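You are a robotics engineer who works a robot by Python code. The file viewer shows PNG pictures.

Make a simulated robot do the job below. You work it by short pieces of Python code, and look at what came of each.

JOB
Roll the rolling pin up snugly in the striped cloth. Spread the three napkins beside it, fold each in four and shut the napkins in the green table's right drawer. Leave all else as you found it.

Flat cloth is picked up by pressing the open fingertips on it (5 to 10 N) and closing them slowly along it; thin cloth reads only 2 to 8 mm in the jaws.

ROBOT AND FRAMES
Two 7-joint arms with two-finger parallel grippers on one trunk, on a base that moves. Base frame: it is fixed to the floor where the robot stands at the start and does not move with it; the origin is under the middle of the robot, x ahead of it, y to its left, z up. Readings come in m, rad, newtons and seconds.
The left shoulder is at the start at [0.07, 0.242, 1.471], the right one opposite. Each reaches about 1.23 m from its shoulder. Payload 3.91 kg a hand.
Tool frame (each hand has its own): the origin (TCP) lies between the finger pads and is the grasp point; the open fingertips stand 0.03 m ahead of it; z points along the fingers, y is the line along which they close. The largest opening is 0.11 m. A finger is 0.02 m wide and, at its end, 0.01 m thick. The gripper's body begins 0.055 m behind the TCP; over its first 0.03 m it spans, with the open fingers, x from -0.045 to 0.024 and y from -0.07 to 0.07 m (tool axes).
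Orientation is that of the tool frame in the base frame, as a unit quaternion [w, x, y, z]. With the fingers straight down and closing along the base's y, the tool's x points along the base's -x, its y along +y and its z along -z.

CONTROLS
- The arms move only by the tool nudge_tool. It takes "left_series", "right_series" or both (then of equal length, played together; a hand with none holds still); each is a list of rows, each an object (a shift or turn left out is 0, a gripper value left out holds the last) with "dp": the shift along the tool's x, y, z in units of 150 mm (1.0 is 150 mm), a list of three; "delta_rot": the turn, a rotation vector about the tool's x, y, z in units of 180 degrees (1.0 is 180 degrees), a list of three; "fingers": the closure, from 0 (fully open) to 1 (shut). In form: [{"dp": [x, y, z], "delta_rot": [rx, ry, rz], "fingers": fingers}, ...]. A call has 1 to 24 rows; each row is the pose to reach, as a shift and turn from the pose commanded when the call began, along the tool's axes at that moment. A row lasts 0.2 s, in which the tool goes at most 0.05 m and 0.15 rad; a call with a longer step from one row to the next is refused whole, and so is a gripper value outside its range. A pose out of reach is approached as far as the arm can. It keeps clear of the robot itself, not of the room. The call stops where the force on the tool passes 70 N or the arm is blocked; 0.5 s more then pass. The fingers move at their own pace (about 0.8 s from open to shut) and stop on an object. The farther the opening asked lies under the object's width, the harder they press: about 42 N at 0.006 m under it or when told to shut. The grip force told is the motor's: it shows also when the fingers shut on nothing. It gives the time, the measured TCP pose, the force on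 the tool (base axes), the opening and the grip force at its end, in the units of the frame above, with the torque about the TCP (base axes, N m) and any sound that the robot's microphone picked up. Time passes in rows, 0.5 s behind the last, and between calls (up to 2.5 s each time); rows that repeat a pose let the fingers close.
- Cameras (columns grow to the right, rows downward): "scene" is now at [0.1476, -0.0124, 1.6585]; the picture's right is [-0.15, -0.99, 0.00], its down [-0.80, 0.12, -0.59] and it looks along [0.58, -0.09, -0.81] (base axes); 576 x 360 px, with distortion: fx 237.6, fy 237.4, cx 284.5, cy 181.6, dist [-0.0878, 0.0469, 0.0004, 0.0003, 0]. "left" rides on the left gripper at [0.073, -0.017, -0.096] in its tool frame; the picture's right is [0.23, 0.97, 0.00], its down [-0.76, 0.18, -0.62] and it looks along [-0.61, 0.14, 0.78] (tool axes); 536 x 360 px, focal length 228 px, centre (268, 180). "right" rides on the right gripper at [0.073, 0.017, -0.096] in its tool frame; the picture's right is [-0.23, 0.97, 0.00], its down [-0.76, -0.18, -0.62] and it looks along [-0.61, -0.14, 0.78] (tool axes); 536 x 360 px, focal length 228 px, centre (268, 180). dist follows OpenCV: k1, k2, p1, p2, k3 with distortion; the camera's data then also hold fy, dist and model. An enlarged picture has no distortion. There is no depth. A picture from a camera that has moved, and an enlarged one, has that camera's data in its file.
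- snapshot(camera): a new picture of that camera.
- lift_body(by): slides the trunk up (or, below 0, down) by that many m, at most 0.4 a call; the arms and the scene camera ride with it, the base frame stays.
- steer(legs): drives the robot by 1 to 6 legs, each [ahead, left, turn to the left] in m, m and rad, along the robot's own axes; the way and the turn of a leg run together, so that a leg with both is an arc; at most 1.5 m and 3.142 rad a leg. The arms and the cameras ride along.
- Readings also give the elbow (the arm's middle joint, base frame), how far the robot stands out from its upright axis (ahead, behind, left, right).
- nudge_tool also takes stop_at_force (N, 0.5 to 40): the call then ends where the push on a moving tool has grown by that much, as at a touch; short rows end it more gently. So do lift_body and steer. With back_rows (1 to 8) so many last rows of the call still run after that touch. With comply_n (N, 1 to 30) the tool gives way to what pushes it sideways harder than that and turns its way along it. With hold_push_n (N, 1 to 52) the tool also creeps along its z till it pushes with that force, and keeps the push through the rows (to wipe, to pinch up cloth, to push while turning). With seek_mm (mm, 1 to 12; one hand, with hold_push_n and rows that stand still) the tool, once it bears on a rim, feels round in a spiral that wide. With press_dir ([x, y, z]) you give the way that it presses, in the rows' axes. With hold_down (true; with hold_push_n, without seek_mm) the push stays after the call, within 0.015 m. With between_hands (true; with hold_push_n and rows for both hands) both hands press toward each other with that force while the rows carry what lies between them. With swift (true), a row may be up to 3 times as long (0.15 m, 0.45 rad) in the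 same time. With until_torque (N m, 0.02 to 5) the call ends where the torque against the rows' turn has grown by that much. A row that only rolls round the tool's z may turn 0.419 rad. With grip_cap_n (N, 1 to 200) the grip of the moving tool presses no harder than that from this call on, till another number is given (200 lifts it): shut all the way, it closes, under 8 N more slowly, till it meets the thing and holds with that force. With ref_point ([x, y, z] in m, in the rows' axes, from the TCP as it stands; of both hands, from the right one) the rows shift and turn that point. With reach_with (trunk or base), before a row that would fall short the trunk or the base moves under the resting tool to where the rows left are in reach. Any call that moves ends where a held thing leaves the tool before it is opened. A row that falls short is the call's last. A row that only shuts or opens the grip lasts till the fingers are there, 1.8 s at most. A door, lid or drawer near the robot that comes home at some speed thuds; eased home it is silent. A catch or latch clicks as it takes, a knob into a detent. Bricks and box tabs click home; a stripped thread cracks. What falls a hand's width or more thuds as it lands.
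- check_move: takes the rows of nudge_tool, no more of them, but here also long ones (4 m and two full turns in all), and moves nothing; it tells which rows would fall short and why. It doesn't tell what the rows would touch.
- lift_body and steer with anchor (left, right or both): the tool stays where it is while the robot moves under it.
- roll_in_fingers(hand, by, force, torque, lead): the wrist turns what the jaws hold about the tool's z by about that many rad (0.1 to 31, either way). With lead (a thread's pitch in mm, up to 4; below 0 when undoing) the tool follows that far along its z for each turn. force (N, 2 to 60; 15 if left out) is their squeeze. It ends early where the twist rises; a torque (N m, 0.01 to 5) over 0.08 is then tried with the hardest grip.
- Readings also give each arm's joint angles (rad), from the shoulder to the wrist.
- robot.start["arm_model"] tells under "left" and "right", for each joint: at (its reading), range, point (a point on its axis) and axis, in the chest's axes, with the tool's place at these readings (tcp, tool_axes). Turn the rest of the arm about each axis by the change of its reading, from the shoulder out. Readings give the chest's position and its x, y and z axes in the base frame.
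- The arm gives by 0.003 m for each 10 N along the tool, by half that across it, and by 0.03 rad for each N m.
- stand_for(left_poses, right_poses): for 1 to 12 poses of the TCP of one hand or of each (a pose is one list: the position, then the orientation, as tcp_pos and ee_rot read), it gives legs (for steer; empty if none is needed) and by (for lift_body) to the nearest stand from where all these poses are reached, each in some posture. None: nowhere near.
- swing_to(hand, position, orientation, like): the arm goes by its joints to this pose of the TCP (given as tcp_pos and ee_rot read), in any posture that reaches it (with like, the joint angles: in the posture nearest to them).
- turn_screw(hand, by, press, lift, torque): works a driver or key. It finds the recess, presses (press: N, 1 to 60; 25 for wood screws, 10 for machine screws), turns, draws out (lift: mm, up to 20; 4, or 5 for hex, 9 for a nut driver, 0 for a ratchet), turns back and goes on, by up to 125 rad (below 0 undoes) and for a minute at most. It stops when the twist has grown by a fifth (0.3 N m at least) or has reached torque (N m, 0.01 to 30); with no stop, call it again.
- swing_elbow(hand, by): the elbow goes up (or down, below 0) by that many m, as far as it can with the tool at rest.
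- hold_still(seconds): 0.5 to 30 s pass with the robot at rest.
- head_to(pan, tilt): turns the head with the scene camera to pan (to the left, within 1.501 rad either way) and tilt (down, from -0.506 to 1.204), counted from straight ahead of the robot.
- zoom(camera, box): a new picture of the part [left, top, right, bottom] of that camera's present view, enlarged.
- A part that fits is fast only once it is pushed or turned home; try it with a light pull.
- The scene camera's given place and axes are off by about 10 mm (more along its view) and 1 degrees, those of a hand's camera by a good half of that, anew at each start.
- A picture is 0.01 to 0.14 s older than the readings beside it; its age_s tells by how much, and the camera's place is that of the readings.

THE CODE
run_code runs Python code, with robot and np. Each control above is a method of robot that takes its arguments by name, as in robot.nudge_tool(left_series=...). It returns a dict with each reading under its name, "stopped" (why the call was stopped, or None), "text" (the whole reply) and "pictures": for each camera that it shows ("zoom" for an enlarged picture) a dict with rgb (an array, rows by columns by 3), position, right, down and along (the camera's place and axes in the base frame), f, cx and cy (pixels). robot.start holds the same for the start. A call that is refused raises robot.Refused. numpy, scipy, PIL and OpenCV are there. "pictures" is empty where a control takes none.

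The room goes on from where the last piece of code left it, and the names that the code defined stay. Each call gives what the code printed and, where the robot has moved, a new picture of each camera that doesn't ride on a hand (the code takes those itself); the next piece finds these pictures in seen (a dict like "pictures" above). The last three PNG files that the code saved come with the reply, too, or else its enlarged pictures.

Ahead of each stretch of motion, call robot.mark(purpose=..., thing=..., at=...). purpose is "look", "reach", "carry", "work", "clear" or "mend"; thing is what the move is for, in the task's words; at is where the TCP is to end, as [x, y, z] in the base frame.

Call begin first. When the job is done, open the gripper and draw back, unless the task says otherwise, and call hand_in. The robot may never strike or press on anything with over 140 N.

Request:
begin()

```text
The code runs in /workdir/runs/start0.
clock: 0.0
left_tcp_pos: [0.8201, 0.338, 0.9175]
left_ee_rot: [-0.001, 0.0, 1.0, 0.0]
left_contact_force: [0.0, 0.0, 0.0]
left_wrist_torque: [0.0, 0.0, 0.0]
left_gripper_width: 0.1102
left_grasp_force: 0.1
left_joint angles: [0.586, 0.604, -0.656, 1.456, 0.792, -1.635, 0.449]
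left_elbow: [0.348, 0.531, 1.106]
right_tcp_pos: [0.8303, -0.3117, 0.9406]
right_ee_rot: [-0.001, 0.0, 1.0, -0.001]
right_contact_force: [0.0, 0.0, 0.0]
right_wrist_torque: [0.0, 0.0, 0.0]
right_gripper_width: 0.1102
right_grasp_force: 0.0
right_joint angles: [0.686, 0.637, -0.798, 1.466, 0.881, -1.611, 0.536]
right_elbow: [0.375, -0.542, 1.139]
trunk travel left (down, up): [-0.916, 0.024]
robot x, y, heading: [-0.0026, -0.0016, 0.005]
stands out: [0.88, 0.27, 0.63, 0.64]
chest position: [0.014, -0.0, 1.4705]
chest axes: [[1.0, 0.0, -0.0095], [0.0, 1.0, 0.0], [0.0095, 0.0, 1.0]]
head pan, tilt: [-0.152, 0.932]
at 0 s; pictures: scene
```

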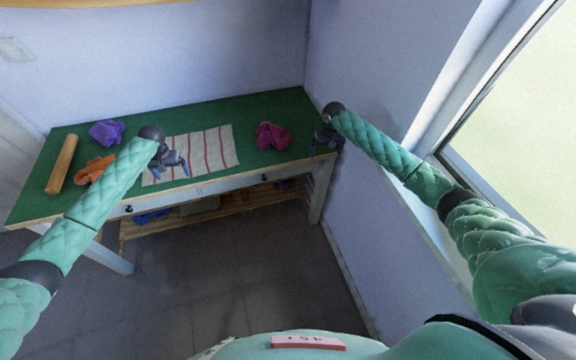

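```python
import numpy as np, cv2, json
from PIL import Image
print(robot.start.keys())
for k,v in robot.start.items():
    if k not in ('pictures','text'): print(k, v)
p=robot.start['pictures']['scene']
print({k:v for k,v in p.items() if k!='rgb'})
z=robot.zoom(camera='scene',box=[0,70,180,250])
print({k:v for k,v in z['pictures']['zoom'].items() if k!='rgb'})
z=robot.zoom(camera='scene',box=[130,70,350,250])
```

```text
dict_keys(['stopped', 'text', 'clock', 'left_tcp_pos', 'left_ee_rot', 'left_contact_force', 'left_wrist_torque', 'left_gripper_width', 'left_grasp_force', 'left_joint angles', 'left_elbow', 'right_tcp_pos', 'right_ee_rot', 'right_contact_force', 'right_wrist_torque', 'right_gripper_width', 'right_grasp_force', 'right_joint angles', 'right_elbow', 'trunk travel left (down, up)', 'robot x, y, heading', 'stands out', 'chest position', 'chest axes', 'head pan, tilt', 'pictures', 'arm_model'])
stopped None
clock 0.0
left_tcp_pos [0.8201, 0.338, 0.9175]
left_ee_rot [-0.001, 0.0, 1.0, 0.0]
left_contact_force [0.0, 0.0, 0.0]
left_wrist_torque [0.0, 0.0, 0.0]
left_gripper_width 0.1102
left_grasp_force 0.1
left_joint angles [0.586, 0.604, -0.656, 1.456, 0.792, -1.635, 0.449]
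left_elbow [0.348, 0.531, 1.106]
right_tcp_pos [0.8303, -0.3117, 0.9406]
right_ee_rot [-0.001, 0.0, 1.0, -0.001]
right_contact_force [0.0, 0.0, 0.0]
right_wrist_torque [0.0, 0.0, 0.0]
right_gripper_width 0.1102
right_grasp_force 0.0
right_joint angles [0.686, 0.637, -0.798, 1.466, 0.881, -1.611, 0.536]
right_elbow [0.375, -0.542, 1.139]
trunk travel left (down, up) [-0.916, 0.024]
robot x, y, heading [-0.0026, -0.0016, 0.005]
stands out [0.88, 0.27, 0.63, 0.64]
chest position [0.014, -0.0, 1.4705]
chest axes [[1.0, 0.0, -0.0095], [0.0, 1.0, 0.0], [0.0095, 0.0, 1.0]]
head pan, tilt [-0.152, 0.932]
arm_model {'left': {'at': [0.58713, 0.60458, -0.65624, 1.4563, 0.79203, -1.63485, 0.44942], 'range': [[-1.15192, 2.96706], [-0.40143, 2.56563], [-2.56563, 2.56563], [0.03491, 2.51327], [-2.86234, 2.86234], [-2.00713, 2.00713], [-3.00197, 3.00197]], 'point': [[0.056, 0.1558, 0.0013], [0.056, 0.2425, 0.0013], [0.131, 0.3347, -0.1091], [0.3376, 0.5312, -0.3609], [0.4944, 0.485, -0.3739], [0.799, 0.3378, -0.3469], [0.8, 0.3378, -0.4019]], 'axis': [[0.0, -1.0, 0.0], [0.8272, 0.0, 0.5619], [-0.4623, -0.5684, 0.6805], [-0.2516, -0.6518, -0.7154], [-0.8975, 0.4338, -0.0796], [-0.4345, -0.9006, -0.0084], [-0.0177, -0.0008, 0.9998]], 'slides': [False, False, False, False, False, False, False], 'tcp': [0.8024, 0.3379, -0.5369], 'tool_axes': [[-0.9998, 0.0002, -0.0177], [0.0002, 1.0, 0.0008], [0.0177, 0.0008, -0.9998]]}, 'right': {'at': [0.68557, 0.63617, -0.79779, 1.46677, 0.88191, -1.61164, 0.53634], 'range': [[-1.15192, 2.96706], [-0.40143, 2.56563], [-2.56563, 2.56563], [0.03491, 2.51327], [-2.86234, 2.86234], [-2.00713, 2.00713], [-3.00197, 3.00197]], 'point': [[0.056, -0.1559, 0.0013], [0.056, -0.2425, 0.0013], [0.1396, -0.3389, -0.0989], [0.3646, -0.5424, -0.3283], [0.5175, -0.485, -0.3426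], [0.8087, -0.3116, -0.3237], [0.8097, -0.3116, -0.3786]], 'axis': [[0.0, -1.0, 0.0], [-0.768, 0.0, -0.6405], [0.5152, -0.5941, -0.6177], [0.2839, -0.5617, 0.7771], [0.8578, 0.5109, 0.0559], [0.5112, -0.8594, 0.01], [0.0181, -0.0009, -0.9998]], 'slides': [False, False, False, False, False, False, False], 'tcp': [0.8122, -0.3117, -0.5136], 'tool_axes': [[-0.9998, -0.0004, -0.0181], [-0.0004, 1.0, -0.0009], [0.0181, -0.0009, -0.9998]]}}
{'position': array([ 0.1476, -0.0124,  1.6585]), 'right': array([-0.1504, -0.9886,  0.0015]), 'down': array([-0.7996,  0.1208, -0.5882]), 'along': array([ 0.5813, -0.0896, -0.8087]), 'f': 237.6, 'cx': 284.5, 'cy': 181.6, 'fy': 237.4, 'dist': array([-0.0878,  0.0469,  0.0004,  0.0003,  0.    ]), 'model': 'radial', 'age_s': 0.134}
{'position': array([ 0.1476, -0.0124,  1.6585]), 'right': array([-0.1504, -0.9886,  0.0015]), 'down': array([-0.7996,  0.1208, -0.5882]), 'along': array([ 0.5813, -0.0896, -0.8087]), 'f': 453.0, 'cx': 583.7, 'cy': 222.4, 'age_s': 0.134}
at 0 s; pictures: 002_zoom.png, 003_zoom.png
```

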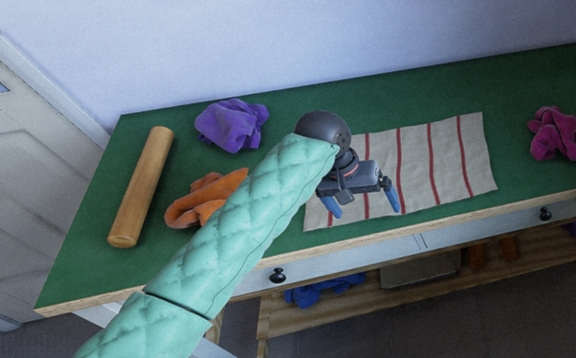

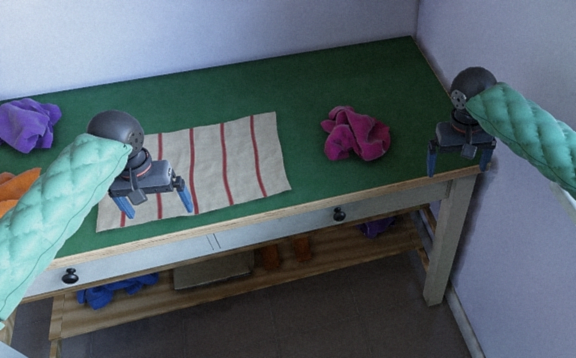

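```python
import os
def save(pic,name,scale=2):
    im=Image.fromarray(np.asarray(pic['rgb']).astype(np.uint8))
    if scale!=1: im=im.resize((int(im.width*scale),int(im.height*scale)),Image.LANCZOS)
    im.save(name)
L0=robot.snapshot(camera='left')['pictures']['left']
R0=robot.snapshot(camera='right')['pictures']['right']
S0=robot.snapshot(camera='scene')['pictures']['scene']
for p in (L0,R0): print({k:v for k,v in p.items() if k!='rgb'})
save(L0,'l.png');save(R0,'r.png');save(S0,'s.png')
print(os.getcwd())
```

```text
{'position': array([0.7476, 0.3213, 1.0119]), 'right': array([-0.2268,  0.974 ,  0.0029]), 'down': array([0.7631, 0.1758, 0.622 ]), 'along': array([ 0.6053,  0.1432, -0.7831]), 'f': 227.9, 'cx': 268.0, 'cy': 180.0, 'age_s': 0.125}
{'position': array([ 0.7571, -0.2948,  1.0362]), 'right': array([2.271e-01, 9.738e-01, 3.000e-04]), 'down': array([ 0.7629, -0.1781,  0.6215]), 'along': array([ 0.6053, -0.141 , -0.7834]), 'f': 227.9, 'cx': 268.0, 'cy': 180.0, 'age_s': 0.124}
/workdir/runs/start0
at 0 s; pictures: l.png, r.png, s.png
```

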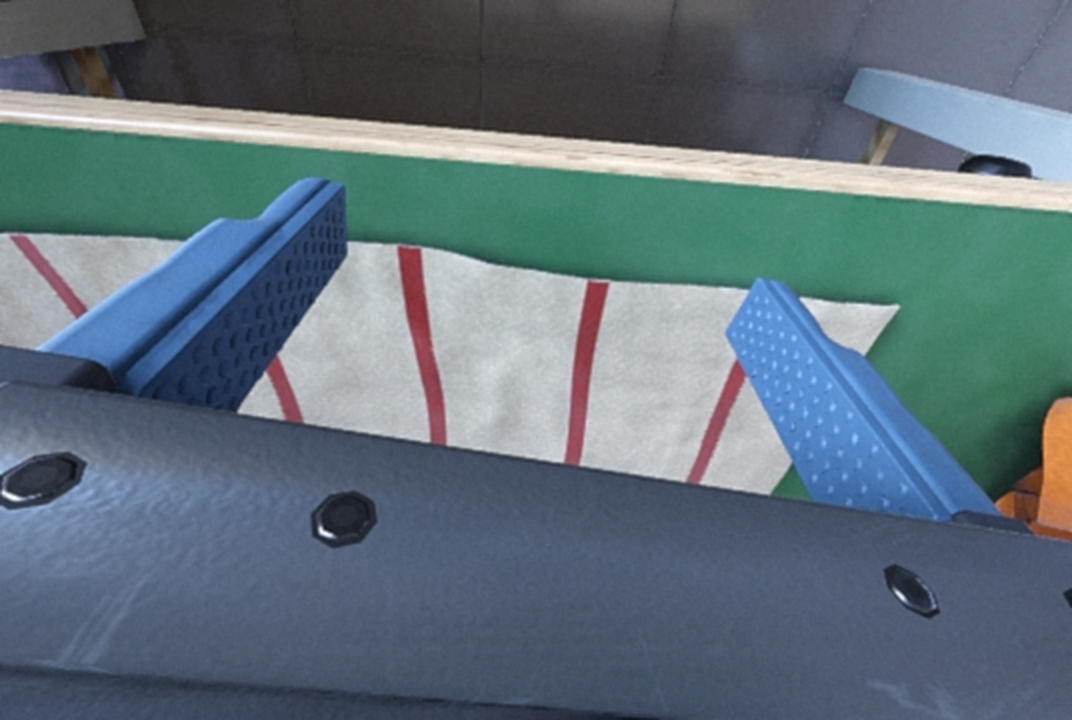

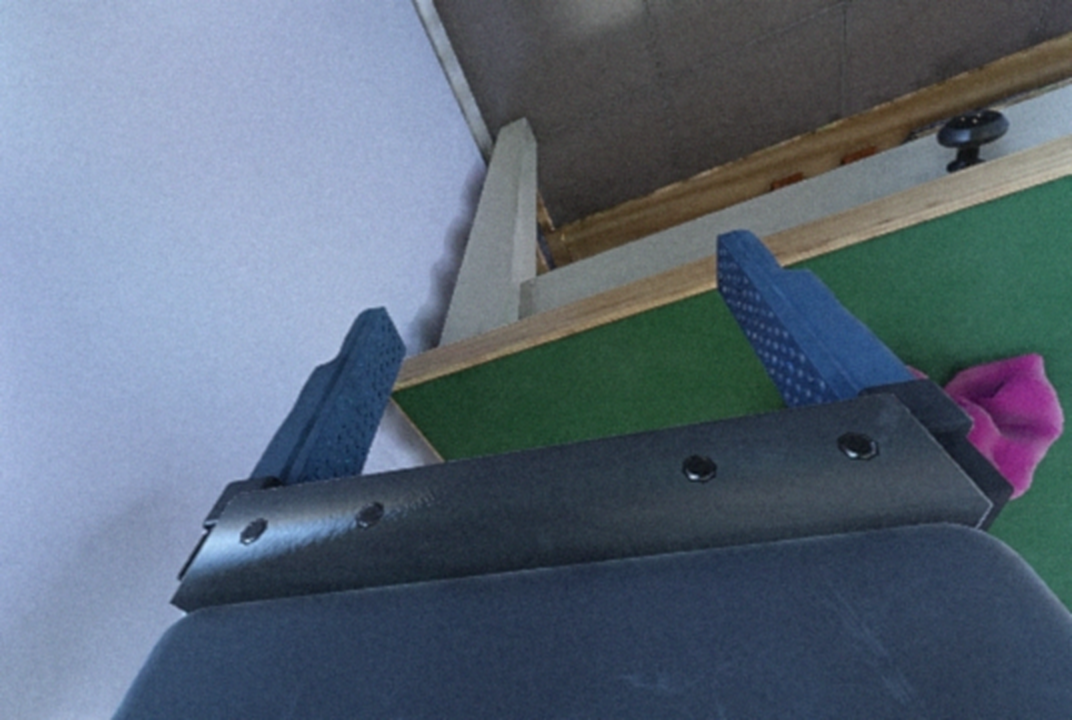

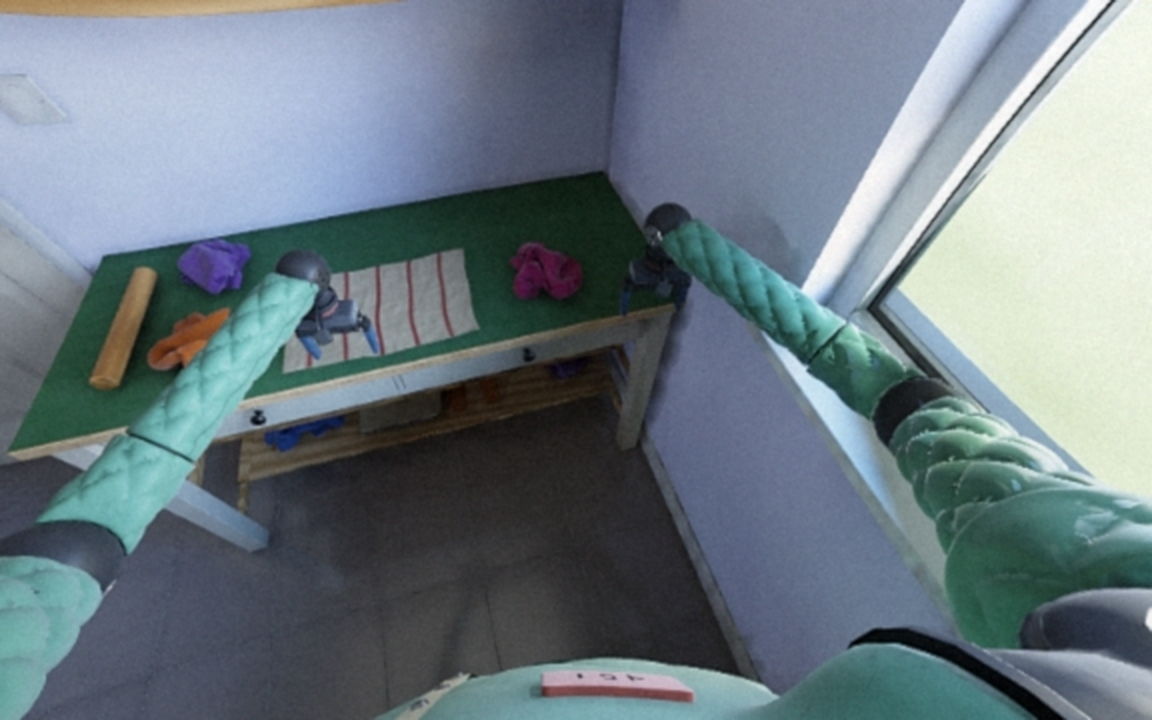

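```python
def ray(p,u,v):
    f=p['f']; fy=p.get('fy',f)
    if 'dist' in p and p['dist'] is not None:
        K=np.array([[f,0,p['cx']],[0,fy,p['cy']],[0,0,1.]])
        xy=cv2.undistortPoints(np.array([[[u,v]]],float),K,np.array(p['dist'],float))[0,0]
    else: xy=((u-p['cx'])/f,(v-p['cy'])/fy)
    d=np.array(p['along'])+xy[0]*np.array(p['right'])+xy[1]*np.array(p['down'])
    return np.array(p['position'],float),d/np.linalg.norm(d)
def onz(p,u,v,z):
    o,d=ray(p,u,v); return o+d*(z-o[2])/d[2]
def proj(p,P):
    P=np.atleast_2d(np.array(P,float))-np.array(p['position'])
    x=P@np.array(p['right']);y=P@np.array(p['down']);z=P@np.array(p['along'])
    x=x/z;y=y/z
    if 'dist' in p and p['dist'] is not None:
        k1,k2,p1,p2,k3=p['dist'];r2=x*x+y*y;c=1+k1*r2+k2*r2**2+k3*r2**3
        x,y=x*c+2*p1*x*y+p2*(r2+2*x*x),y*c+p1*(r2+2*y*y)+2*p2*x*y
    return np.stack([x*p['f']+p['cx'],y*p.get('fy',p['f'])+p['cy']],-1)
def tri(*obs):
    A=np.zeros((3,3));b=np.zeros(3);rs=[]
    for p,u,v in obs:
        o,d=ray(p,u,v);M=np.eye(3)-np.outer(d,d);A+=M;b+=M@o;rs.append((o,M))
    X=np.linalg.solve(A,b)
    return X,[round(float(np.linalg.norm(M@(X-o))),4) for o,M in rs]
np.set_printoptions(precision=4,suppress=True,linewidth=150)
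Z1=robot.zoom(camera='scene',box=[130,110,250,200])['pictures']['zoom']
Z2=robot.zoom(camera='scene',box=[240,100,360,190])['pictures']['zoom']
Z3=robot.zoom(camera='scene',box=[30,110,150,210])['pictures']['zoom']
```

```text
at 0 s; pictures: 007_zoom.png, 008_zoom.png, 009_zoom.png
```

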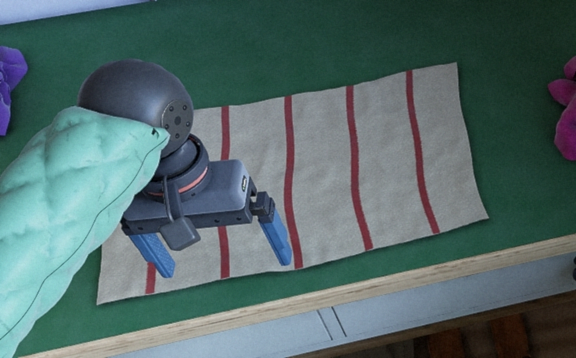

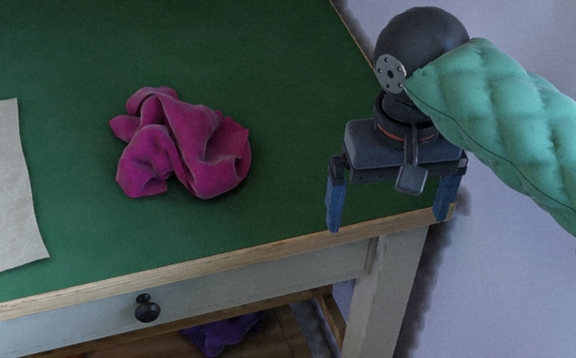

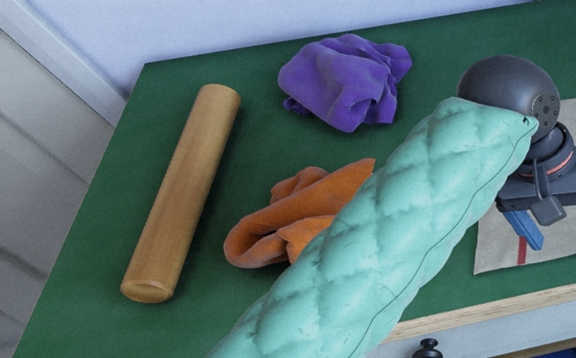

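```python
print('corner',tri((Z1,97,305),(L0,900/2,305/2)))
print('stripe1',tri((Z1,224,278),(L0,597/2,282/2)))
print('stripe2',tri((Z1,297,269),(L0,410/2,247/2)))
print('stripe4',tri((Z1,436,234),(L0,17/2,236/2)), tri((Z1,368,250),(L0,17/2,236/2)))
print('knobR',tri((Z2,147,312),(R0,972/2,128/2)))
print('tcorner',tri((Z2,457,202),(R0,390/2,392/2)))
# fingertips
for h,Z in (('left',Z1),('right',Z2)):
    t=np.array(robot.start[h+'_tcp_pos'])
    print(h,proj(Z,[t+[0,0.06,-0.03],t+[0,-0.06,-0.03]]))
print(proj(L0,[np.array(robot.start['left_tcp_pos'])+[0,0.055,-0.03],np.array(robot.start['left_tcp_pos'])+[0,-0.055,-0.03]])*2)
print(proj(R0,[np.array(robot.start['right_tcp_pos'])+[0,0.055,-0.03],np.array(robot.start['right_tcp_pos'])+[0,-0.055,-0.03]])*2)
```

```text
corner (array([0.8232, 0.5271, 0.8147]), [0.0012, 0.0012])
stripe1 (array([0.8384, 0.38  , 0.8215]), [0.0079, 0.0079])
stripe2 (array([0.8253, 0.295 , 0.844 ]), [0.0079, 0.0079])
stripe4 (array([0.8571, 0.1442, 0.8397]), [0.0073, 0.0073]) (array([0.8105, 0.207 , 0.8932]), [0.0154, 0.0154])
knobR (array([ 0.8893, -0.0195,  0.6868]), [0.006, 0.006])
tcorner (array([ 0.9436, -0.444 ,  0.7816]), [0.0132, 0.0132])
left [[187.4696 252.9252]
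 [302.2615 239.8815]]
right [[346.4097 202.4759]
 [451.7995 190.7189]]
[[695.4782 331.5904]
 [354.4149 263.3975]]
[[714.1894 263.7435]
 [376.6613 331.9355]]
at 0 s; pictures: none, as the robot has not moved
```

```python
ZA=robot.zoom(camera='scene',box=[140,140,204,185])['pictures']['zoom']
ZB=robot.zoom(camera='scene',box=[296,120,360,165])['pictures']['zoom']
print({k:v for k,v in ZA.items() if k!='rgb'},ZA['rgb'].shape)
print({k:v for k,v in ZB.items() if k!='rgb'})
save(ZA,'a.png');save(ZB,'b.png')
```

```text
{'position': array([ 0.1476, -0.0124,  1.6585]), 'right': array([-0.1504, -0.9886,  0.0015]), 'down': array([-0.7996,  0.1208, -0.5882]), 'along': array([ 0.5813, -0.0896, -0.8087]), 'f': 1833.4, 'cx': 1176.1, 'cy': 331.4, 'age_s': 0.134} (358, 576, 3)
{'position': array([ 0.1476, -0.0124,  1.6585]), 'right': array([-0.1504, -0.9886,  0.0015]), 'down': array([-0.7996,  0.1208, -0.5882]), 'along': array([ 0.5813, -0.0896, -0.8087]), 'f': 1853.8, 'cx': -55.5, 'cy': 487.7, 'age_s': 0.134}
at 0 s; pictures: a.png, b.png
```

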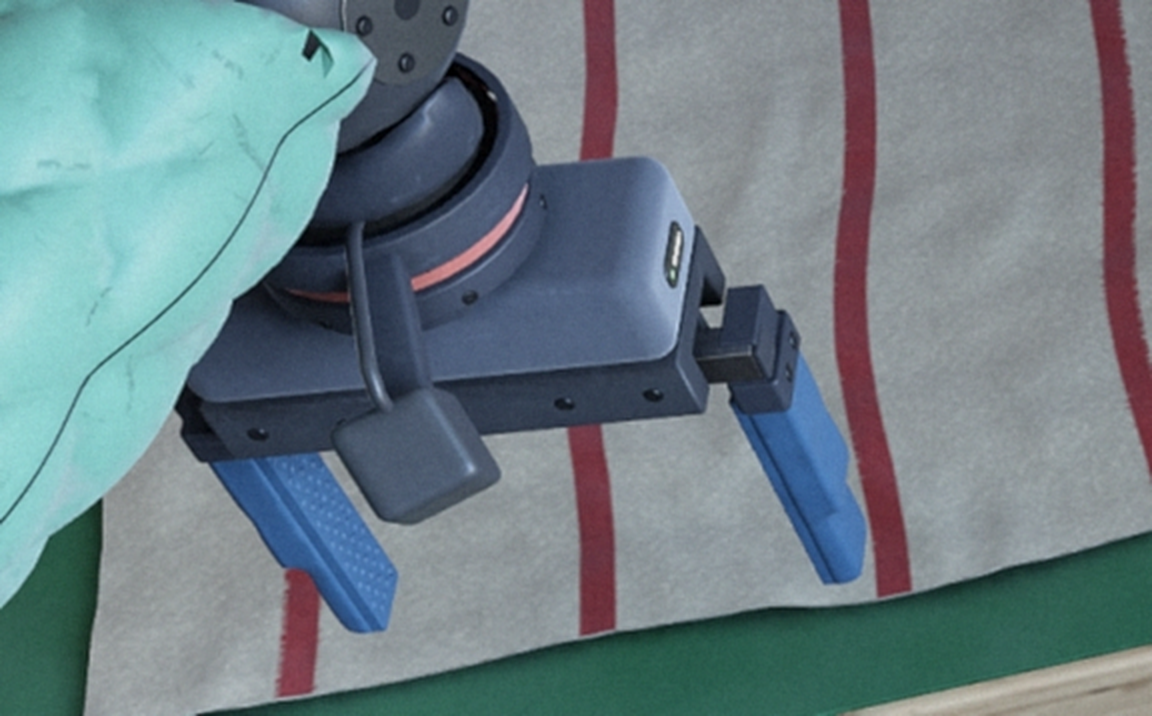

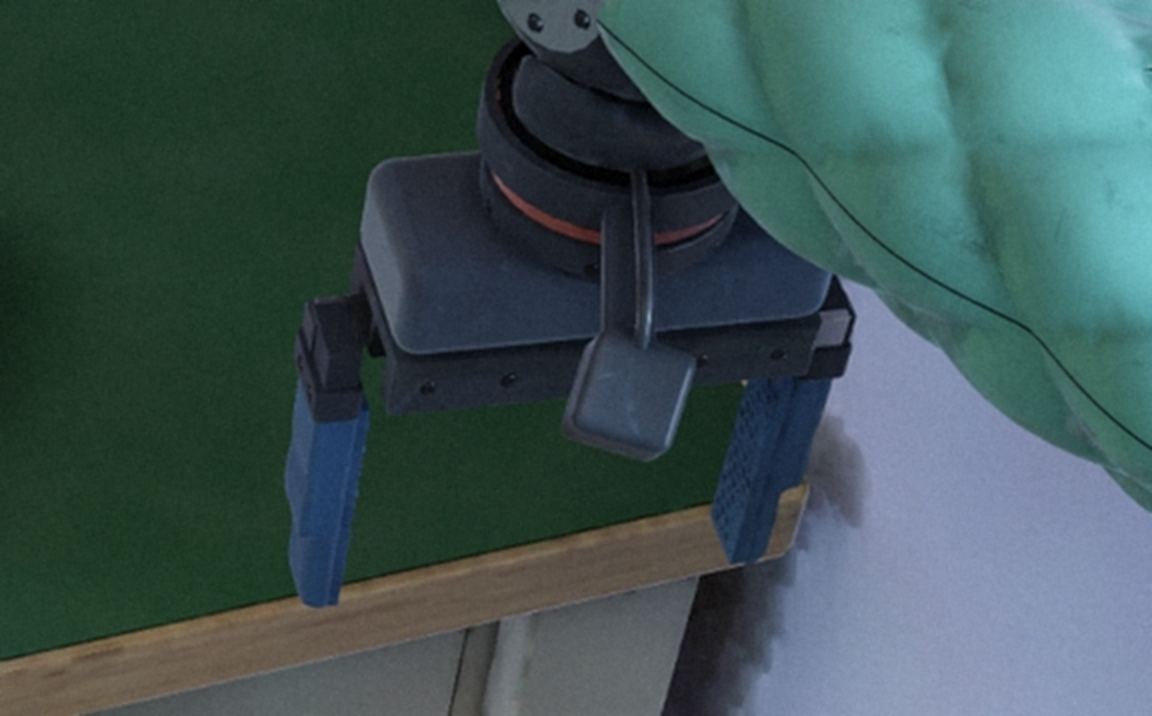

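```python
from scipy.spatial.transform import Rotation as Rot
from scipy.optimize import least_squares
def q2R(q): return Rot.from_quat([q[1],q[2],q[3],q[0]]).as_matrix()
def R2q(R):
    q=Rot.from_matrix(R).as_quat(); return [q[3],q[0],q[1],q[2]]
def corr(p,c):
    # c: 3 shift (camera axes), 3 rotvec (camera axes)
    A=np.stack([p['right'],p['down'],p['along']],1).astype(float)
    q=dict(p); q['position']=np.array(p['position'])+A@c[:3]
    B=A@Rot.from_rotvec(c[3:6]).as_matrix()
    q['right'],q['down'],q['along']=B[:,0],B[:,1],B[:,2]
    return q
def toolpt(st,h,v): return np.array(st[h+'_tcp_pos'])+q2R(st[h+'_ee_rot'])@np.array(v)
s=robot.start
known=[ # cam, pic, u,v, point
 ('scene',ZA,385/2,630/2,toolpt(s,'left',[0.01,0.055,0.03])),
 ('scene',ZA,398/2,570/2,toolpt(s,'left',[-0.01,0.055,0.03])),
 ('scene',ZA,825/2,583/2,toolpt(s,'left',[0.01,-0.055,0.03])),
 ('scene',ZB,337/2,603/2,toolpt(s,'right',[0.01,0.055,0.03])),
 ('scene',ZB,730/2,562/2,toolpt(s,'right',[0.01,-0.055,0.03])),
 ('scene',ZB,711/2,512/2,toolpt(s,'right',[-0.01,-0.055,0.03])),
 ('left',L0,346/2,185/2,toolpt(s,'left',[0.01,-0.055,0.03])),
 ('left',L0,346/2,251/2,toolpt(s,'left',[-0.01,-0.055,0.03])),
 ('left',L0,757/2,281/2,toolpt(s,'left',[0.01,0.055,0.03])),
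 ('left',L0,726/2,331/2,toolpt(s,'left',[-0.01,0.055,0.03])),
 ('right',R0,386/2,308/2,toolpt(s,'right',[0.01,-0.055,0.03])),
 ('right',R0,406/2,351/2,toolpt(s,'right',[-0.01,-0.055,0.03])),
 ('right',R0,718/2,235/2,toolpt(s,'right',[0.01,0.055,0.03])),
 ('right',R0,718/2,290/2,toolpt(s,'right',[-0.01,0.055,0.03])),
]
for c,p,u,v,P in known: print(c,(u,v),proj(p,P))
```

```text
scene (192.5, 315.0) [[230.2769 280.062 ]]
scene (199.0, 285.0) [[235.8788 250.9148]]
scene (412.5, 291.5) [[442.7776 255.771 ]]
scene (168.5, 301.5) [[198.1952 255.6672]]
scene (365.0, 281.0) [[392.0078 233.6446]]
scene (355.5, 256.0) [[381.6209 208.0075]]
left (173.0, 92.5) [[176.943  115.9595]]
left (173.0, 125.5) [[177.4464 145.9195]]
left (378.5, 140.5) [[354.6604 153.1913]]
left (363.0, 165.5) [[341.427  177.2895]]
right (193.0, 154.0) [[181.3313 153.5923]]
right (203.0, 175.5) [[194.4742 177.473 ]]
right (359.0, 117.5) [[357.106  116.2713]]
right (359.0, 145.0) [[356.7826 145.8627]]
at 0 s; pictures: none, as the robot has not moved
```

```python
shared=[ # list of obs, on-table flag, init
 ([('scene',Z1,97,305),('left',L0,450,152.5)],0.002),
 ([('scene',ZA,299,316),('left',L0,298.5,141)],0.002),
 ([('scene',ZA,447.5,297),('left',L0,205,123.5)],0.002),
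 ([('scene',Z1,436,234),('left',L0,8.5,118)],0.002),
 ([('scene',Z2,147,312),('right',R0,486,64)],None),
 ([('scene',ZB,404.5,242),('right',R0,195,196)],0.0),
]
idx={'scene':0,'left':6,'right':12}
def fit(verbose=True):
    x0=np.concatenate([np.zeros(18),[0.8]]+[tri(*[(p,u,v) for c,p,u,v in o])[0] for o,_ in shared])
    def res(x):
        r=[]
        for c,p,u,v,P in known:
            sg=max(0.8,p['f']/900)
            r+=list((proj(corr(p,x[idx[c]:idx[c]+6]),P)[0]-[u,v])/sg)
        for i,(o,h) in enumerate(shared):
            P=x[19+3*i:22+3*i]
            for c,p,u,v in o:
                sg=max(0.8,p['f']/900)
                r+=list((proj(corr(p,x[idx[c]:idx[c]+6]),P)[0]-[u,v])/sg)
            if h is not None: r.append((P[2]-x[18]-h)/0.002)
        r+=list(x[0:3]/[.008,.008,.015])+list(x[3:6]/0.017)
        for k in (6,12): r+=list(x[k:k+3]/[.005,.005,.01])+list(x[k+3:k+6]/0.01)
        return np.array(r)
    sol=least_squares(res,x0)
    if verbose: print(sol.x[:18].reshape(3,6),'\nzt',sol.x[18],'\n',sol.x[19:].reshape(-1,3),'\n',np.round(sol.fun,1))
    return sol.x
X=fit()
CAL={c:X[i:i+6] for c,i in idx.items()}
ZT=X[18]
C=lambda p,c='scene': corr(p,CAL[c])
```

```text
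[[ 0.0072 -0.0082  0.0032  0.0154  0.0085 -0.0096]
 [-0.0051  0.0053  0.0197 -0.0074 -0.0044 -0.0078]
 [-0.0031 -0.0003 -0.0082 -0.0106 -0.0082  0.0063]] 
zt 0.8213959749047369 
 [[ 0.8338  0.5033  0.8241]
 [ 0.8545  0.3678  0.8237]
 [ 0.8575  0.2869  0.8228]
 [ 0.8892  0.1302  0.8235]
 [ 0.8841 -0.0419  0.7216]
 [ 0.9295 -0.4413  0.8209]] 
 [ 0.7 -0.4  0.6 -0.1 -1.6  0.1  1.4 -0.1  0.   0.1 -0.2 -0.3 -0.2 -2.   1.   3.2  0.8 -2.7 -1.7  2.  -0.9 -0.5  1.6  0.7 -0.  -0.4 -0.3  0.  -0.1
  0.3 -0.2  0.1  0.4  0.3  0.1  0.2  0.1  0.1 -0.4  0.3 -0.3  0.2 -0.3  0.  -0.8  0.1 -0.4  0.1  0.3  0.6  0.2  0.4 -1.   0.1 -0.8  0.2 -0.3  0.9
 -1.   0.2  0.9  0.5 -0.6 -1.   1.1  2.  -0.7 -0.4 -0.8 -0.6 -0.1 -0.8 -1.1 -0.8  0.6]
at 0 s; pictures: none, as the robot has not moved
```

```python
def topview(pics,x0,x1,y0,y1,z,ppm=700,grid=0.05,name=None):
    # picture: up = +x, left = +y
    H=int((x1-x0)*ppm);W=int((y1-y0)*ppm)
    xs=x1-(np.arange(H)+.5)/ppm; ys=y1-(np.arange(W)+.5)/ppm
    Xg,Yg=np.meshgrid(xs,ys,indexing='ij')
    P=np.stack([Xg.ravel(),Yg.ravel(),np.full(Xg.size,z)],1)
    out=np.zeros((H,W,3),np.uint8)
    for p in pics:
        uv=proj(p,P).reshape(H,W,2).astype(np.float32)
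        im=np.asarray(p['rgb']).astype(np.uint8)
        dep=((P-p['position'])@p['along']).reshape(H,W)
        m=(uv[...,0]>=0)&(uv[...,0]<=im.shape[1]-1)&(uv[...,1]>=0)&(uv[...,1]<=im.shape[0]-1)&(dep>0)
        w=cv2.remap(im,uv[...,0],uv[...,1],cv2.INTER_CUBIC)
        out[m]=w[m]
    raw=out.copy()
    if grid:
        ov=out.copy()
        for x in np.arange(np.ceil(x0/grid-1e-6)*grid,x1,grid):
            r=int(round((x1-x)*ppm)); cv2.line(ov,(0,r),(W,r),(255,255,255),1)
        for y in np.arange(np.ceil(y0/grid-1e-6)*grid,y1,grid):
            c=int(round((y1-y)*ppm)); cv2.line(ov,(c,0),(c,H),(255,255,255),1)
        out=cv2.addWeighted(ov,0.22,out,0.78,0)
        g2=grid*2 if ppm*grid<50 else grid
        for x in np.arange(np.ceil(x0/g2-1e-6)*g2,x1,g2):
            cv2.putText(out,'%.2f'%x,(2,int((x1-x)*ppm)+4),cv2.FONT_HERSHEY_SIMPLEX,0.42,(255,255,0),1,cv2.LINE_AA)
        for y in np.arange(np.ceil(y0/g2-1e-6)*g2,y1,g2):
            cv2.putText(out,'%.2f'%y,(int((y1-y)*ppm)-16,12),cv2.FONT_HERSHEY_SIMPLEX,0.42,(255,255,0),1,cv2.LINE_AA)
    if name: Image.fromarray(out).save(name)
    return raw
zs=[C(S0)]+[C(robot.zoom(camera='scene',box=b)['pictures']['zoom']) for b in ([0,110,130,240],[90,90,230,210],[210,75,350,190])]
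topview(zs,0.65,1.55,-0.55,1.25,ZT,ppm=750,name='top.png')
for n,uv in dict(nl=(10,452),fl=(104,256),fr=(605,171),nr=(676,304)).items(): print(n,onz(C(S0),uv[0]/2,uv[1]/2,ZT))
```

```text
nl [0.7129 0.9856 0.8214]
fl [1.3159 1.0821 0.8214]
fr [ 1.5335 -0.3568  0.8214]
nr [ 0.9212 -0.4137  0.8214]
at 0 s; pictures: top.png
```

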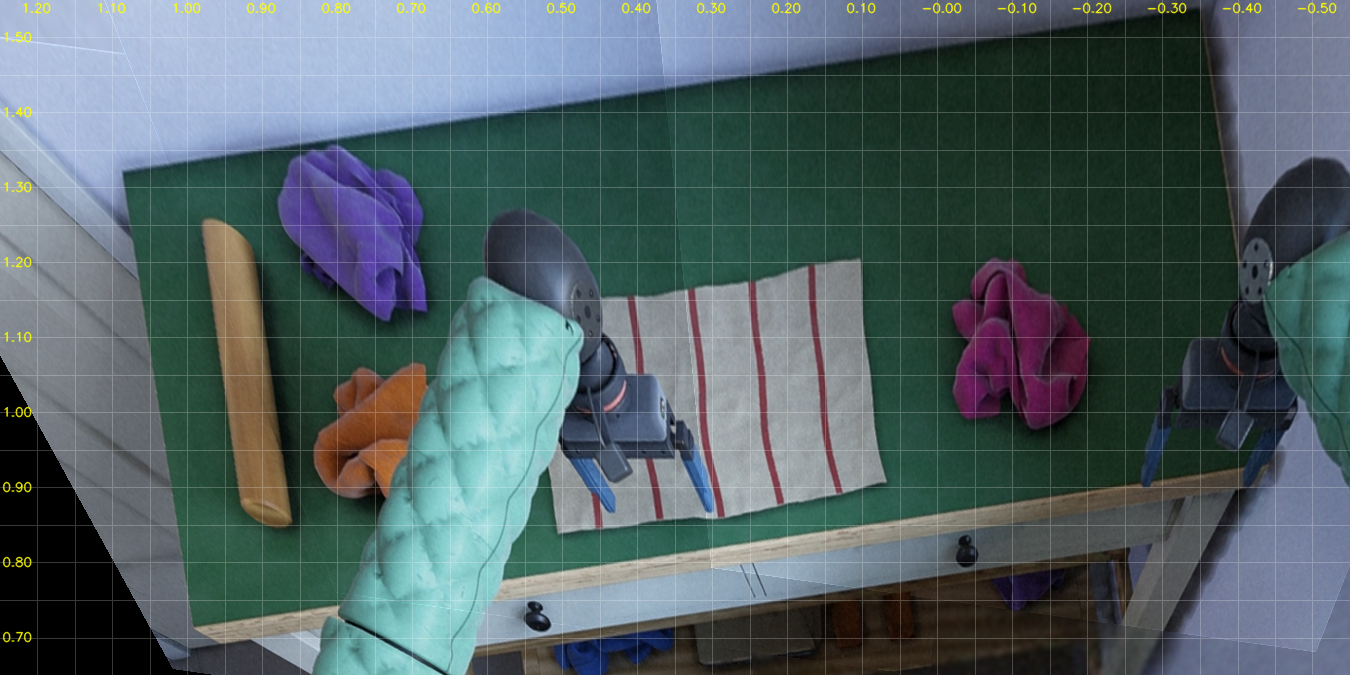

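```python
TH=np.radians(8.6); U=np.array([np.cos(TH),np.sin(TH),0]); V=np.array([-np.sin(TH),np.cos(TH),0]); Zv=np.array([0,0,1.]); O=np.array([0.821,0.272,0])
RT=np.stack([U,V,Zv],1)
def T2B(u,v,h=0): return O+u*U+v*V+Zv*(ZT+h)
def B2T(P): 
    P=np.array(P); return np.array([(P-O)@U,(P-O)@V,P[2]-ZT])
def onplane(p,u,v,n,P0):
    o,d=ray(p,u,v); return o+d*((P0-o)@n)/(d@n)
s0=C(S0)
print('wall floor',[B2T(onz(s0,u/2,v/2,0)) for u,v in ((645,447),(745,678))])
print('wall corner',B2T(onplane(s0,622/2,10/2,U,T2B(0.63,0))))
for n,(u,v) in dict(sillcorner=(752,330),jambtop=(962,2),sill2=(945,600),shelf1=(0,14),shelf2=(400,2)).items():
    print(n,B2T(onplane(s0,u/2,v/2,V,T2B(0,-0.76))) if 'shelf' not in n else (B2T(onplane(s0,u/2,v/2,U,T2B(0.63,0))),B2T(onplane(s0,u/2,v/2,U,T2B(0.35,0)))))
print('elbow',B2T(robot.start['right_elbow']),'robot',B2T([0,0,0]))
ZP=C(robot.zoom(camera='scene',box=[30,125,100,200])['pictures']['zoom']);save(ZP,'a.png')
ZW=C(robot.zoom(camera='scene',box=[330,0,576,260])['pictures']['zoom']);save(ZW,'b.png',1.5)
```

```text
wall floor [array([ 0.0099, -0.7423, -0.8214]), array([-0.7973, -0.7378, -0.8214])]
wall corner [ 0.63   -0.7482  0.4452]
sillcorner [-0.1971 -0.76    0.0956]
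jambtop [-0.2576 -0.76    0.6877]
sill2 [-0.7486 -0.76    0.1078]
shelf1 (array([0.63  , 0.5155, 0.5005]), array([0.35  , 0.3673, 0.5717]))
shelf2 (array([ 0.63  , -0.2032,  0.4997]), array([ 0.35  , -0.2004,  0.5711]))
elbow [-0.5627 -0.7382  0.3176] robot [-0.8524 -0.1462 -0.8214]
at 0 s; pictures: a.png, b.png
```

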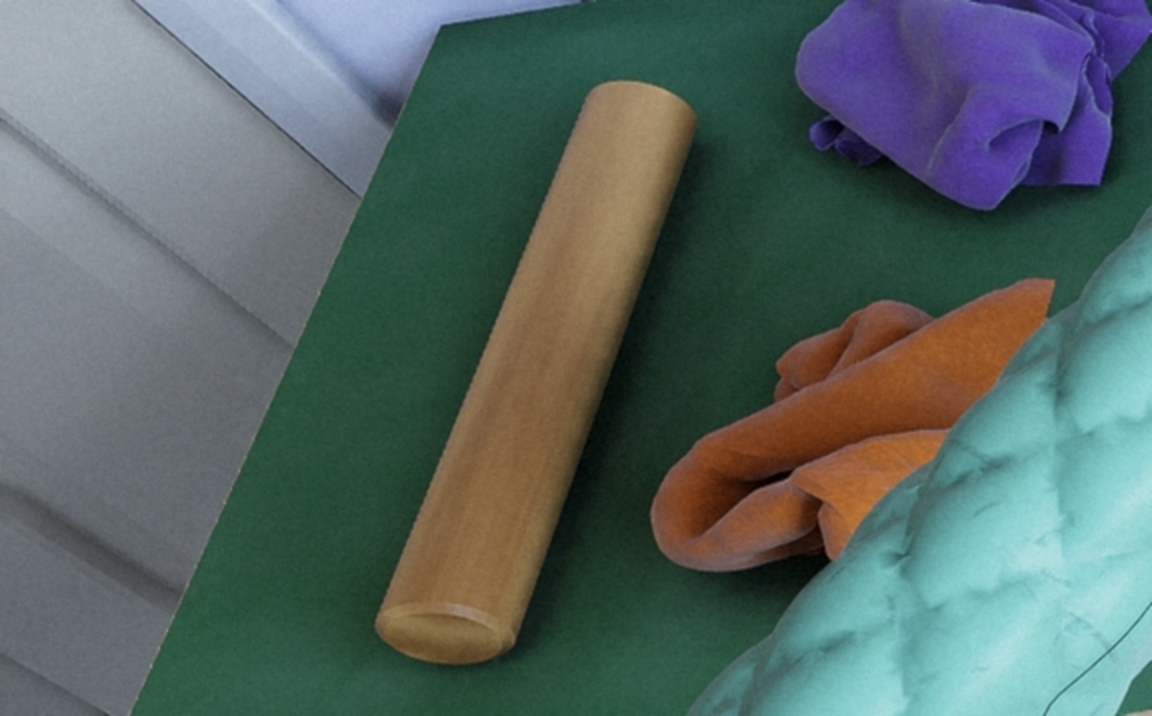

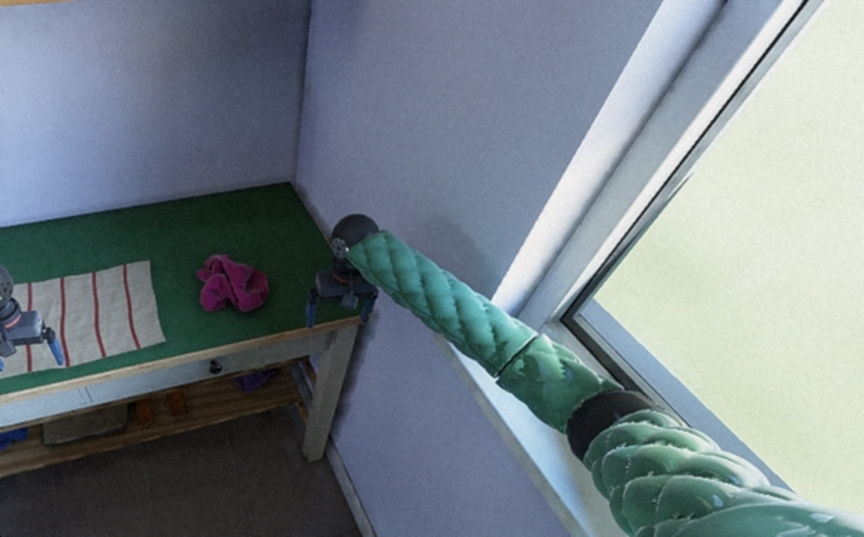

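```python
def linedist(o,d,A,a):
    n=np.cross(d,a); n/=np.linalg.norm(n); return (o-A)@n
def fitpin(p,edge,init):
    def res(x):
        A=T2B(0.3,x[0],x[2]); a=np.cos(x[1])*U+np.sin(x[1])*V
        return [abs(linedist(*ray(p,u,v),A,a))-x[2] for u,v in edge]
    return least_squares(res,init)
sol=fitpin(ZP,np.array([(585,102),(480,360),(383,608),(696,130),(610,370),(519,632)])/2,[0.6,0,0.025]); print(sol.x,sol.fun)
r=sol.x[2]
print('near face top',B2T(onz(ZP,440/2,612/2,ZT+2*r-0.003)),'center',B2T(onz(ZP,447/2,638/2,ZT+r)),'far top',B2T(onz(ZP,612/2,82/2,ZT+2*r)))
z1=C(Z1)
for n,uv in dict(nl=(97,305),nr=(489,218),fr=(457,62),f2=(226,106)).items(): print(n,B2T(onz(z1,*uv,ZT+0.002)))
for h in ('left','right'): print(h,B2T(robot.start[h+'_tcp_pos']))
```

```text
[ 0.5843 -0.0087  0.0224] [-0.0001  0.0004 -0.0003  0.0002 -0.0003  0.0001]
near face top [0.1079 0.5734 0.0417] center [0.1107 0.5849 0.0224] far top [0.4682 0.5824 0.0447]
nl [0.0482 0.227  0.002 ]
nr [ 0.0522 -0.2152  0.002 ]
fr [ 0.3499 -0.2259  0.002 ]
f2 [0.3457 0.0831 0.002 ]
left [0.009  0.0654 0.0961]
right [-0.0781 -0.5785  0.1192]
at 0 s; pictures: none, as the robot has not moved
```

```python
from scipy.interpolate import PchipInterpolator
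from scipy.spatial.transform import Slerp
ST=dict(robot.start); LOG=[]
FING={'left':0.0,'right':0.0}
def upd(r):
    for k,v in r.items():
        if k not in('pictures','text'): ST[k]=v
    return r
def cur(h): return np.array(ST[h+'_tcp_pos'],float),q2R(ST[h+'_ee_rot'])
CMD={h:cur(h) for h in('left','right')}
def resync(*hs):
    for h in hs or ('left','right'): CMD[h]=cur(h)
def Rd(yaw=0,tu=0,tv=0):
    # fingers down; yaw (deg) about z in table frame; then fingers lean toward +u by tu and toward +v by tv (deg)
    R0=np.stack([-U,V,-Zv],1)
    return Rot.from_rotvec(np.radians(-tu*V+tv*U)).as_matrix()@Rot.from_rotvec(np.radians(yaw)*Zv).as_matrix()@R0
def W(p=None,R=None,w=None,n=None): return dict(p=None if p is None else np.array(p,float),R=R,w=w,n=n)
def w2f(w): return float(np.clip(1-w/0.11,0,1))
def ang(R1,R2): return np.linalg.norm(Rot.from_matrix(R1.T@R2).as_rotvec())
def fill(h,wps):
    p,R=CMD[h];f=FING[h];out=[(p,R,f,None)]
    for w in wps:
        p=p if w['p'] is None else w['p'];R=R if w['R'] is None else w['R'];f=f if w['w'] is None else w2f(w['w'])
        out.append((p,R,f,w['n']))
    return out
def segn(k,v,om):
    return np.array([b[3] if b[3] else max(np.linalg.norm(b[0]-a[0])/v,ang(a[1],b[1])/om,abs(b[2]-a[2])*3,0.7) for a,b in zip(k,k[1:])],float)
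def sample(k,d,N):
    t=np.concatenate([[0],np.cumsum(d)]);t=t/t[-1]
    s=np.arange(1,N+1)/N
    s=0.65*s+0.35*(s*s*(3-2*s))
    P=PchipInterpolator(t,np.array([a[0] for a in k]))(s)
    Rs=Slerp(t,Rot.from_matrix(np.array([a[1] for a in k])))(np.clip(s,0,1)).as_matrix()
    F=np.interp(s,t,[a[2] for a in k])
    return list(zip(P,Rs,F))
def okstep(h,seq,vm=0.0485,om=0.146):
    p,R=CMD[h]
    for P,Q,_ in seq:
        if np.linalg.norm(P-p)>vm or ang(R,Q)>om: return False
        p,R=P,Q
    return True
def plan(left=None,right=None,v=0.04,om=0.12):
    ks={h:fill(h,w) for h,w in(('left',left),('right',right)) if w}
    ds={h:segn(k,v,om) for h,k in ks.items()}
    if len(ks)==2 and len(ks['left'])==len(ks['right']):
        d=np.maximum(ds['left'],ds['right']);ds={h:d for h in ks}
    N=int(np.ceil(max(d.sum() for d in ds.values())-1e-6))
    while True:
        seqs={h:sample(ks[h],ds[h],N) for h in ks}
        if all(okstep(h,s) for h,s in seqs.items()): return seqs
        N+=1
def torows(h,seq,fing=True):
    p,R=CMD[h];rows=[]
    for P,Q,f in seq:
        r={'dp':[float(x) for x in R.T@(P-p)/0.15],'delta_rot':[float(x) for x in Rot.from_matrix(R.T@Q).as_rotvec()/np.pi]}
        if fing: r['fingers']=float(np.clip(f,0,1))
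        rows.append(r)
    return rows
def tele(r=None):
    for h in('left','right'):
        print(' ',h[0],'T',np.round(B2T(ST[h+'_tcp_pos']),4),'F',np.round(RT.T@np.array(ST[h+'_contact_force']),1),'w',ST[h+'_gripper_width'],'g',ST[h+'_grasp_force'],'elb',np.round(B2T(ST[h+'_elbow']),2),'q',np.round(ST[h+'_joint angles'],2))
    if r is not None:
        if r.get('stopped'): print('  STOPPED:',r['stopped'])
        for k in r:
            if 'sound' in k or 'heard' in k: print('  ',k,r[k])
def play(seqs,quiet=False,**kw):
    N=len(next(iter(seqs.values())));nc=int(np.ceil(N/24));cuts=np.linspace(0,N,nc+1).round().astype(int)
    for a,b in zip(cuts,cuts[1:]):
        args={h+'_series':torows(h,s[a:b]) for h,s in seqs.items()}
        r=upd(robot.nudge_tool(**args,**kw));LOG.append(r['text'])
        for h,s in seqs.items():
            FING[h]=float(s[b-1][2])
            if r['stopped'] or kw.get('hold_push_n') or kw.get('comply_n'): resync(h)
            else:
                CMD[h]=(s[b-1][0],s[b-1][1])
                e=np.linalg.norm(cur(h)[0]-CMD[h][0]);ea=ang(cur(h)[1],CMD[h][1])
                if e>0.006 or ea>0.04: print('  !!',h,'off by',round(e,4),round(ea,3))
        if r['stopped']: break
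    if not quiet or r['stopped']: tele(r)
    return r
def go(left=None,right=None,v=0.04,om=0.12,quiet=False,**kw): return play(plan(left,right,v,om),quiet=quiet,**kw)
def chk(left=None,right=None,v=0.04,om=0.12):
    seqs=plan(left,right,v,om);N=len(next(iter(seqs.values())))
    ii=np.unique(np.linspace(0,N-1,min(N,24)).round().astype(int))
    r=robot.check_move(**{h+'_series':torows(h,[s[i] for i in ii]) for h,s in seqs.items()});print(N,'rows;',r['text'])
def mark(p,t,at): robot.mark(purpose=p,thing=t,at=[float(x) for x in at])
Rb=np.diag([-1.,1,-1])
chk(left=[W([0.758,0.474,1.0],Rb)],right=[W([0.55,-0.29,1.02],Rb)])
print(robot.stand_for(left_poses=[list(T2B(0.288,0.584,0.03))+R2q(Rd()),list(T2B(0.5,0.1,0.03))+R2q(Rd())],right_poses=[list(T2B(0.5,-0.1,0.03))+R2q(Rd())])['text'])
print(T2B(-0.47,0.11))
```

```text
8 rows; every row is in reach
legs: [[0.6, 0.225, 0.0]]
by: 0.0
[0.3398 0.3105 0.8214]
at 0 s; pictures: scene
```

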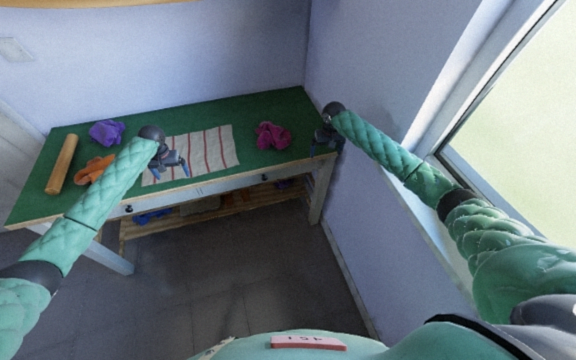

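```python
mark('reach','rolling pin',T2B(0.288,0.584,0.16))
go(left=[W([0.718,0.474,0.985],Rb)],right=[W([0.82,-0.29,0.99],Rb)],v=0.03)
x,y,th=ST['robot x, y, heading'];tgt=T2B(-0.43,0.11)
dth=TH-th;d=Rot.from_rotvec([0,0,-(th+dth/2)]).apply([tgt[0]-x,tgt[1]-y,0])
r=upd(robot.steer(legs=[[float(d[0]),float(d[1]),float(dth)]]));resync();print(r['text']);tele(r)
r=upd(robot.head_to(pan=0.0,tilt=0.98));print(r['text'][-400:])
```

```text
l T [-0.0731  0.2156  0.1655] F [ 0.4 -0.1 -0.2] w 0.1102 g 0.0 elb [-0.52  0.46  0.34] q [ 0.4   0.89 -0.49  1.72  0.96 -1.66  0.42]
  r T [-0.0865 -0.5548  0.1707] F [ 0.1 -0.2  0.4] w 0.1102 g 0.2 elb [-0.56 -0.74  0.32] q [ 0.7   0.64 -0.78  1.56  0.9  -1.7   0.6 ]
clock: 7.8
left_tcp_pos: [1.0227, 0.8952, 0.9864]
left_ee_rot: [-0.002, -0.073, 0.997, 0.0]
left_contact_force: [0.2, -0.1, 0.0]
left_wrist_torque: [0.01, 0.03, 0.0]
left_gripper_width: 0.1102
left_grasp_force: 0.0
left_joint angles: [0.405, 0.888, -0.494, 1.719, 0.956, -1.66, 0.424]
left_elbow: [0.525, 1.0, 1.158]
right_tcp_pos: [1.236, 0.1547, 0.9918]
right_ee_rot: [-0.001, -0.074, 0.997, -0.001]
right_contact_force: [-0.2, 0.0, 0.1]
right_wrist_torque: [0.0, -0.03, 0.01]
right_gripper_width: 0.1102
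right_grasp_force: 0.0
right_joint angles: [0.703, 0.644, -0.78, 1.56, 0.902, -1.698, 0.595]
right_elbow: [0.84, -0.164, 1.146]
trunk travel left (down, up): [-0.916, 0.024]
robot x, y, heading: [0.3829, 0.3203, 0.147]
stands out: [0.88, 0.27, 0.75, 0.64]
chest position: [0.3963, 0.3244, 1.4705]
chest axes: [[0.9891, 0.1472, -0.009], [-0.1472, 0.9891, -0.0013], [0.0087, 0.0026, 1.0]]
head pan, tilt: [-0.15, 0.932]
  l T [0.2926 0.586  0.165 ] F [ 0.2 -0.1  0. ] w 0.1102 g 0.0 elb [-0.18  0.76  0.34] q [ 0.4   0.89 -0.49  1.72  0.96 -1.66  0.42]
  r T [ 0.3928 -0.178   0.1704] F [-0.2  0.   0.1] w 0.1102 g 0.0 elb [-0.05 -0.43  0.32] q [ 0.7   0.64 -0.78  1.56  0.9  -1.7   0.6 ]
0.1
right_joint angles: [0.703, 0.644, -0.78, 1.56, 0.902, -1.698, 0.595]
right_elbow: [0.84, -0.164, 1.147]
trunk travel left (down, up): [-0.916, 0.024]
robot x, y, heading: [0.3829, 0.3202, 0.147]
stands out: [0.88, 0.27, 0.75, 0.65]
chest position: [0.3957, 0.3239, 1.4705]
chest axes: [[0.9891, 0.1471, -0.0086], [-0.1471, 0.9891, -0.0011], [0.0083, 0.0024, 1.0]]
head pan, tilt: [-0.002, 0.979]
at 9 s; pictures: scene
```

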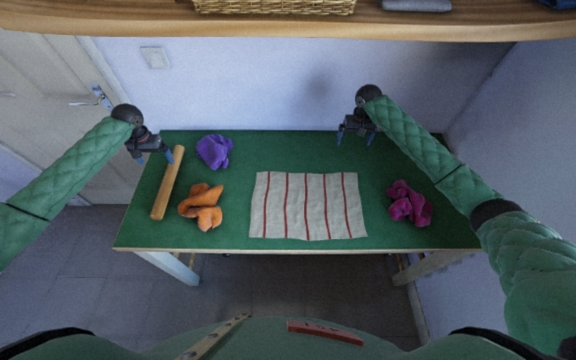

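```python
def snap(c='scene'): return robot.snapshot(camera=c)['pictures'][c]
def zoomat(P,half,cam='scene',raw=False,ref=None):
    p=ref if ref is not None else snap(cam); uv=proj(C(p,cam),P)[0]
    Hh,Ww=p['rgb'].shape[:2]; hv=half*Hh/Ww
    u=np.clip(uv[0],half,Ww-half);v=np.clip(uv[1],hv,Hh-hv)
    z=robot.zoom(camera=cam,box=[float(u-half),float(v-hv),float(u+half),float(v+hv)])['pictures']['zoom']
    return z if raw else C(z,cam)
S1=snap(); s1=dict(ST)
print({k:v for k,v in S1.items() if k!='rgb'})
ZA1=zoomat(toolpt(ST,'left',[0,0,0]),36,raw=True);ZB1=zoomat(toolpt(ST,'right',[0,0,0]),36,raw=True)
L1=snap('left');R1=snap('right')
for Z,h in((ZA1,'left'),(ZB1,'right')):
    print(h,2*proj(C(Z),[toolpt(ST,h,[a,b,0.03]) for b in(0.055,-0.055) for a in (0.01,-0.01)]))
save(ZA1,'a.png');save(ZB1,'b.png');save(L1,'l.png')
```

```text
{'position': array([0.5253, 0.3432, 1.655 ]), 'right': array([ 0.1453, -0.9894,  0.0011]), 'down': array([-0.8254, -0.1219, -0.5512]), 'along': array([ 0.5455,  0.0792, -0.8344]), 'f': 237.6, 'cx': 284.5, 'cy': 181.6, 'fy': 237.4, 'dist': array([-0.0878,  0.0469,  0.0004,  0.0003,  0.    ]), 'model': 'radial', 'age_s': 0.109}
left [[402.4677 468.4805]
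 [430.2874 406.4084]
 [847.0175 473.3006]
 [869.1981 411.2413]]
right [[332.341  472.3702]
 [322.2794 415.9716]
 [757.3257 476.128 ]
 [742.2565 419.7441]]
at 9 s; pictures: a.png, b.png, l.png
```

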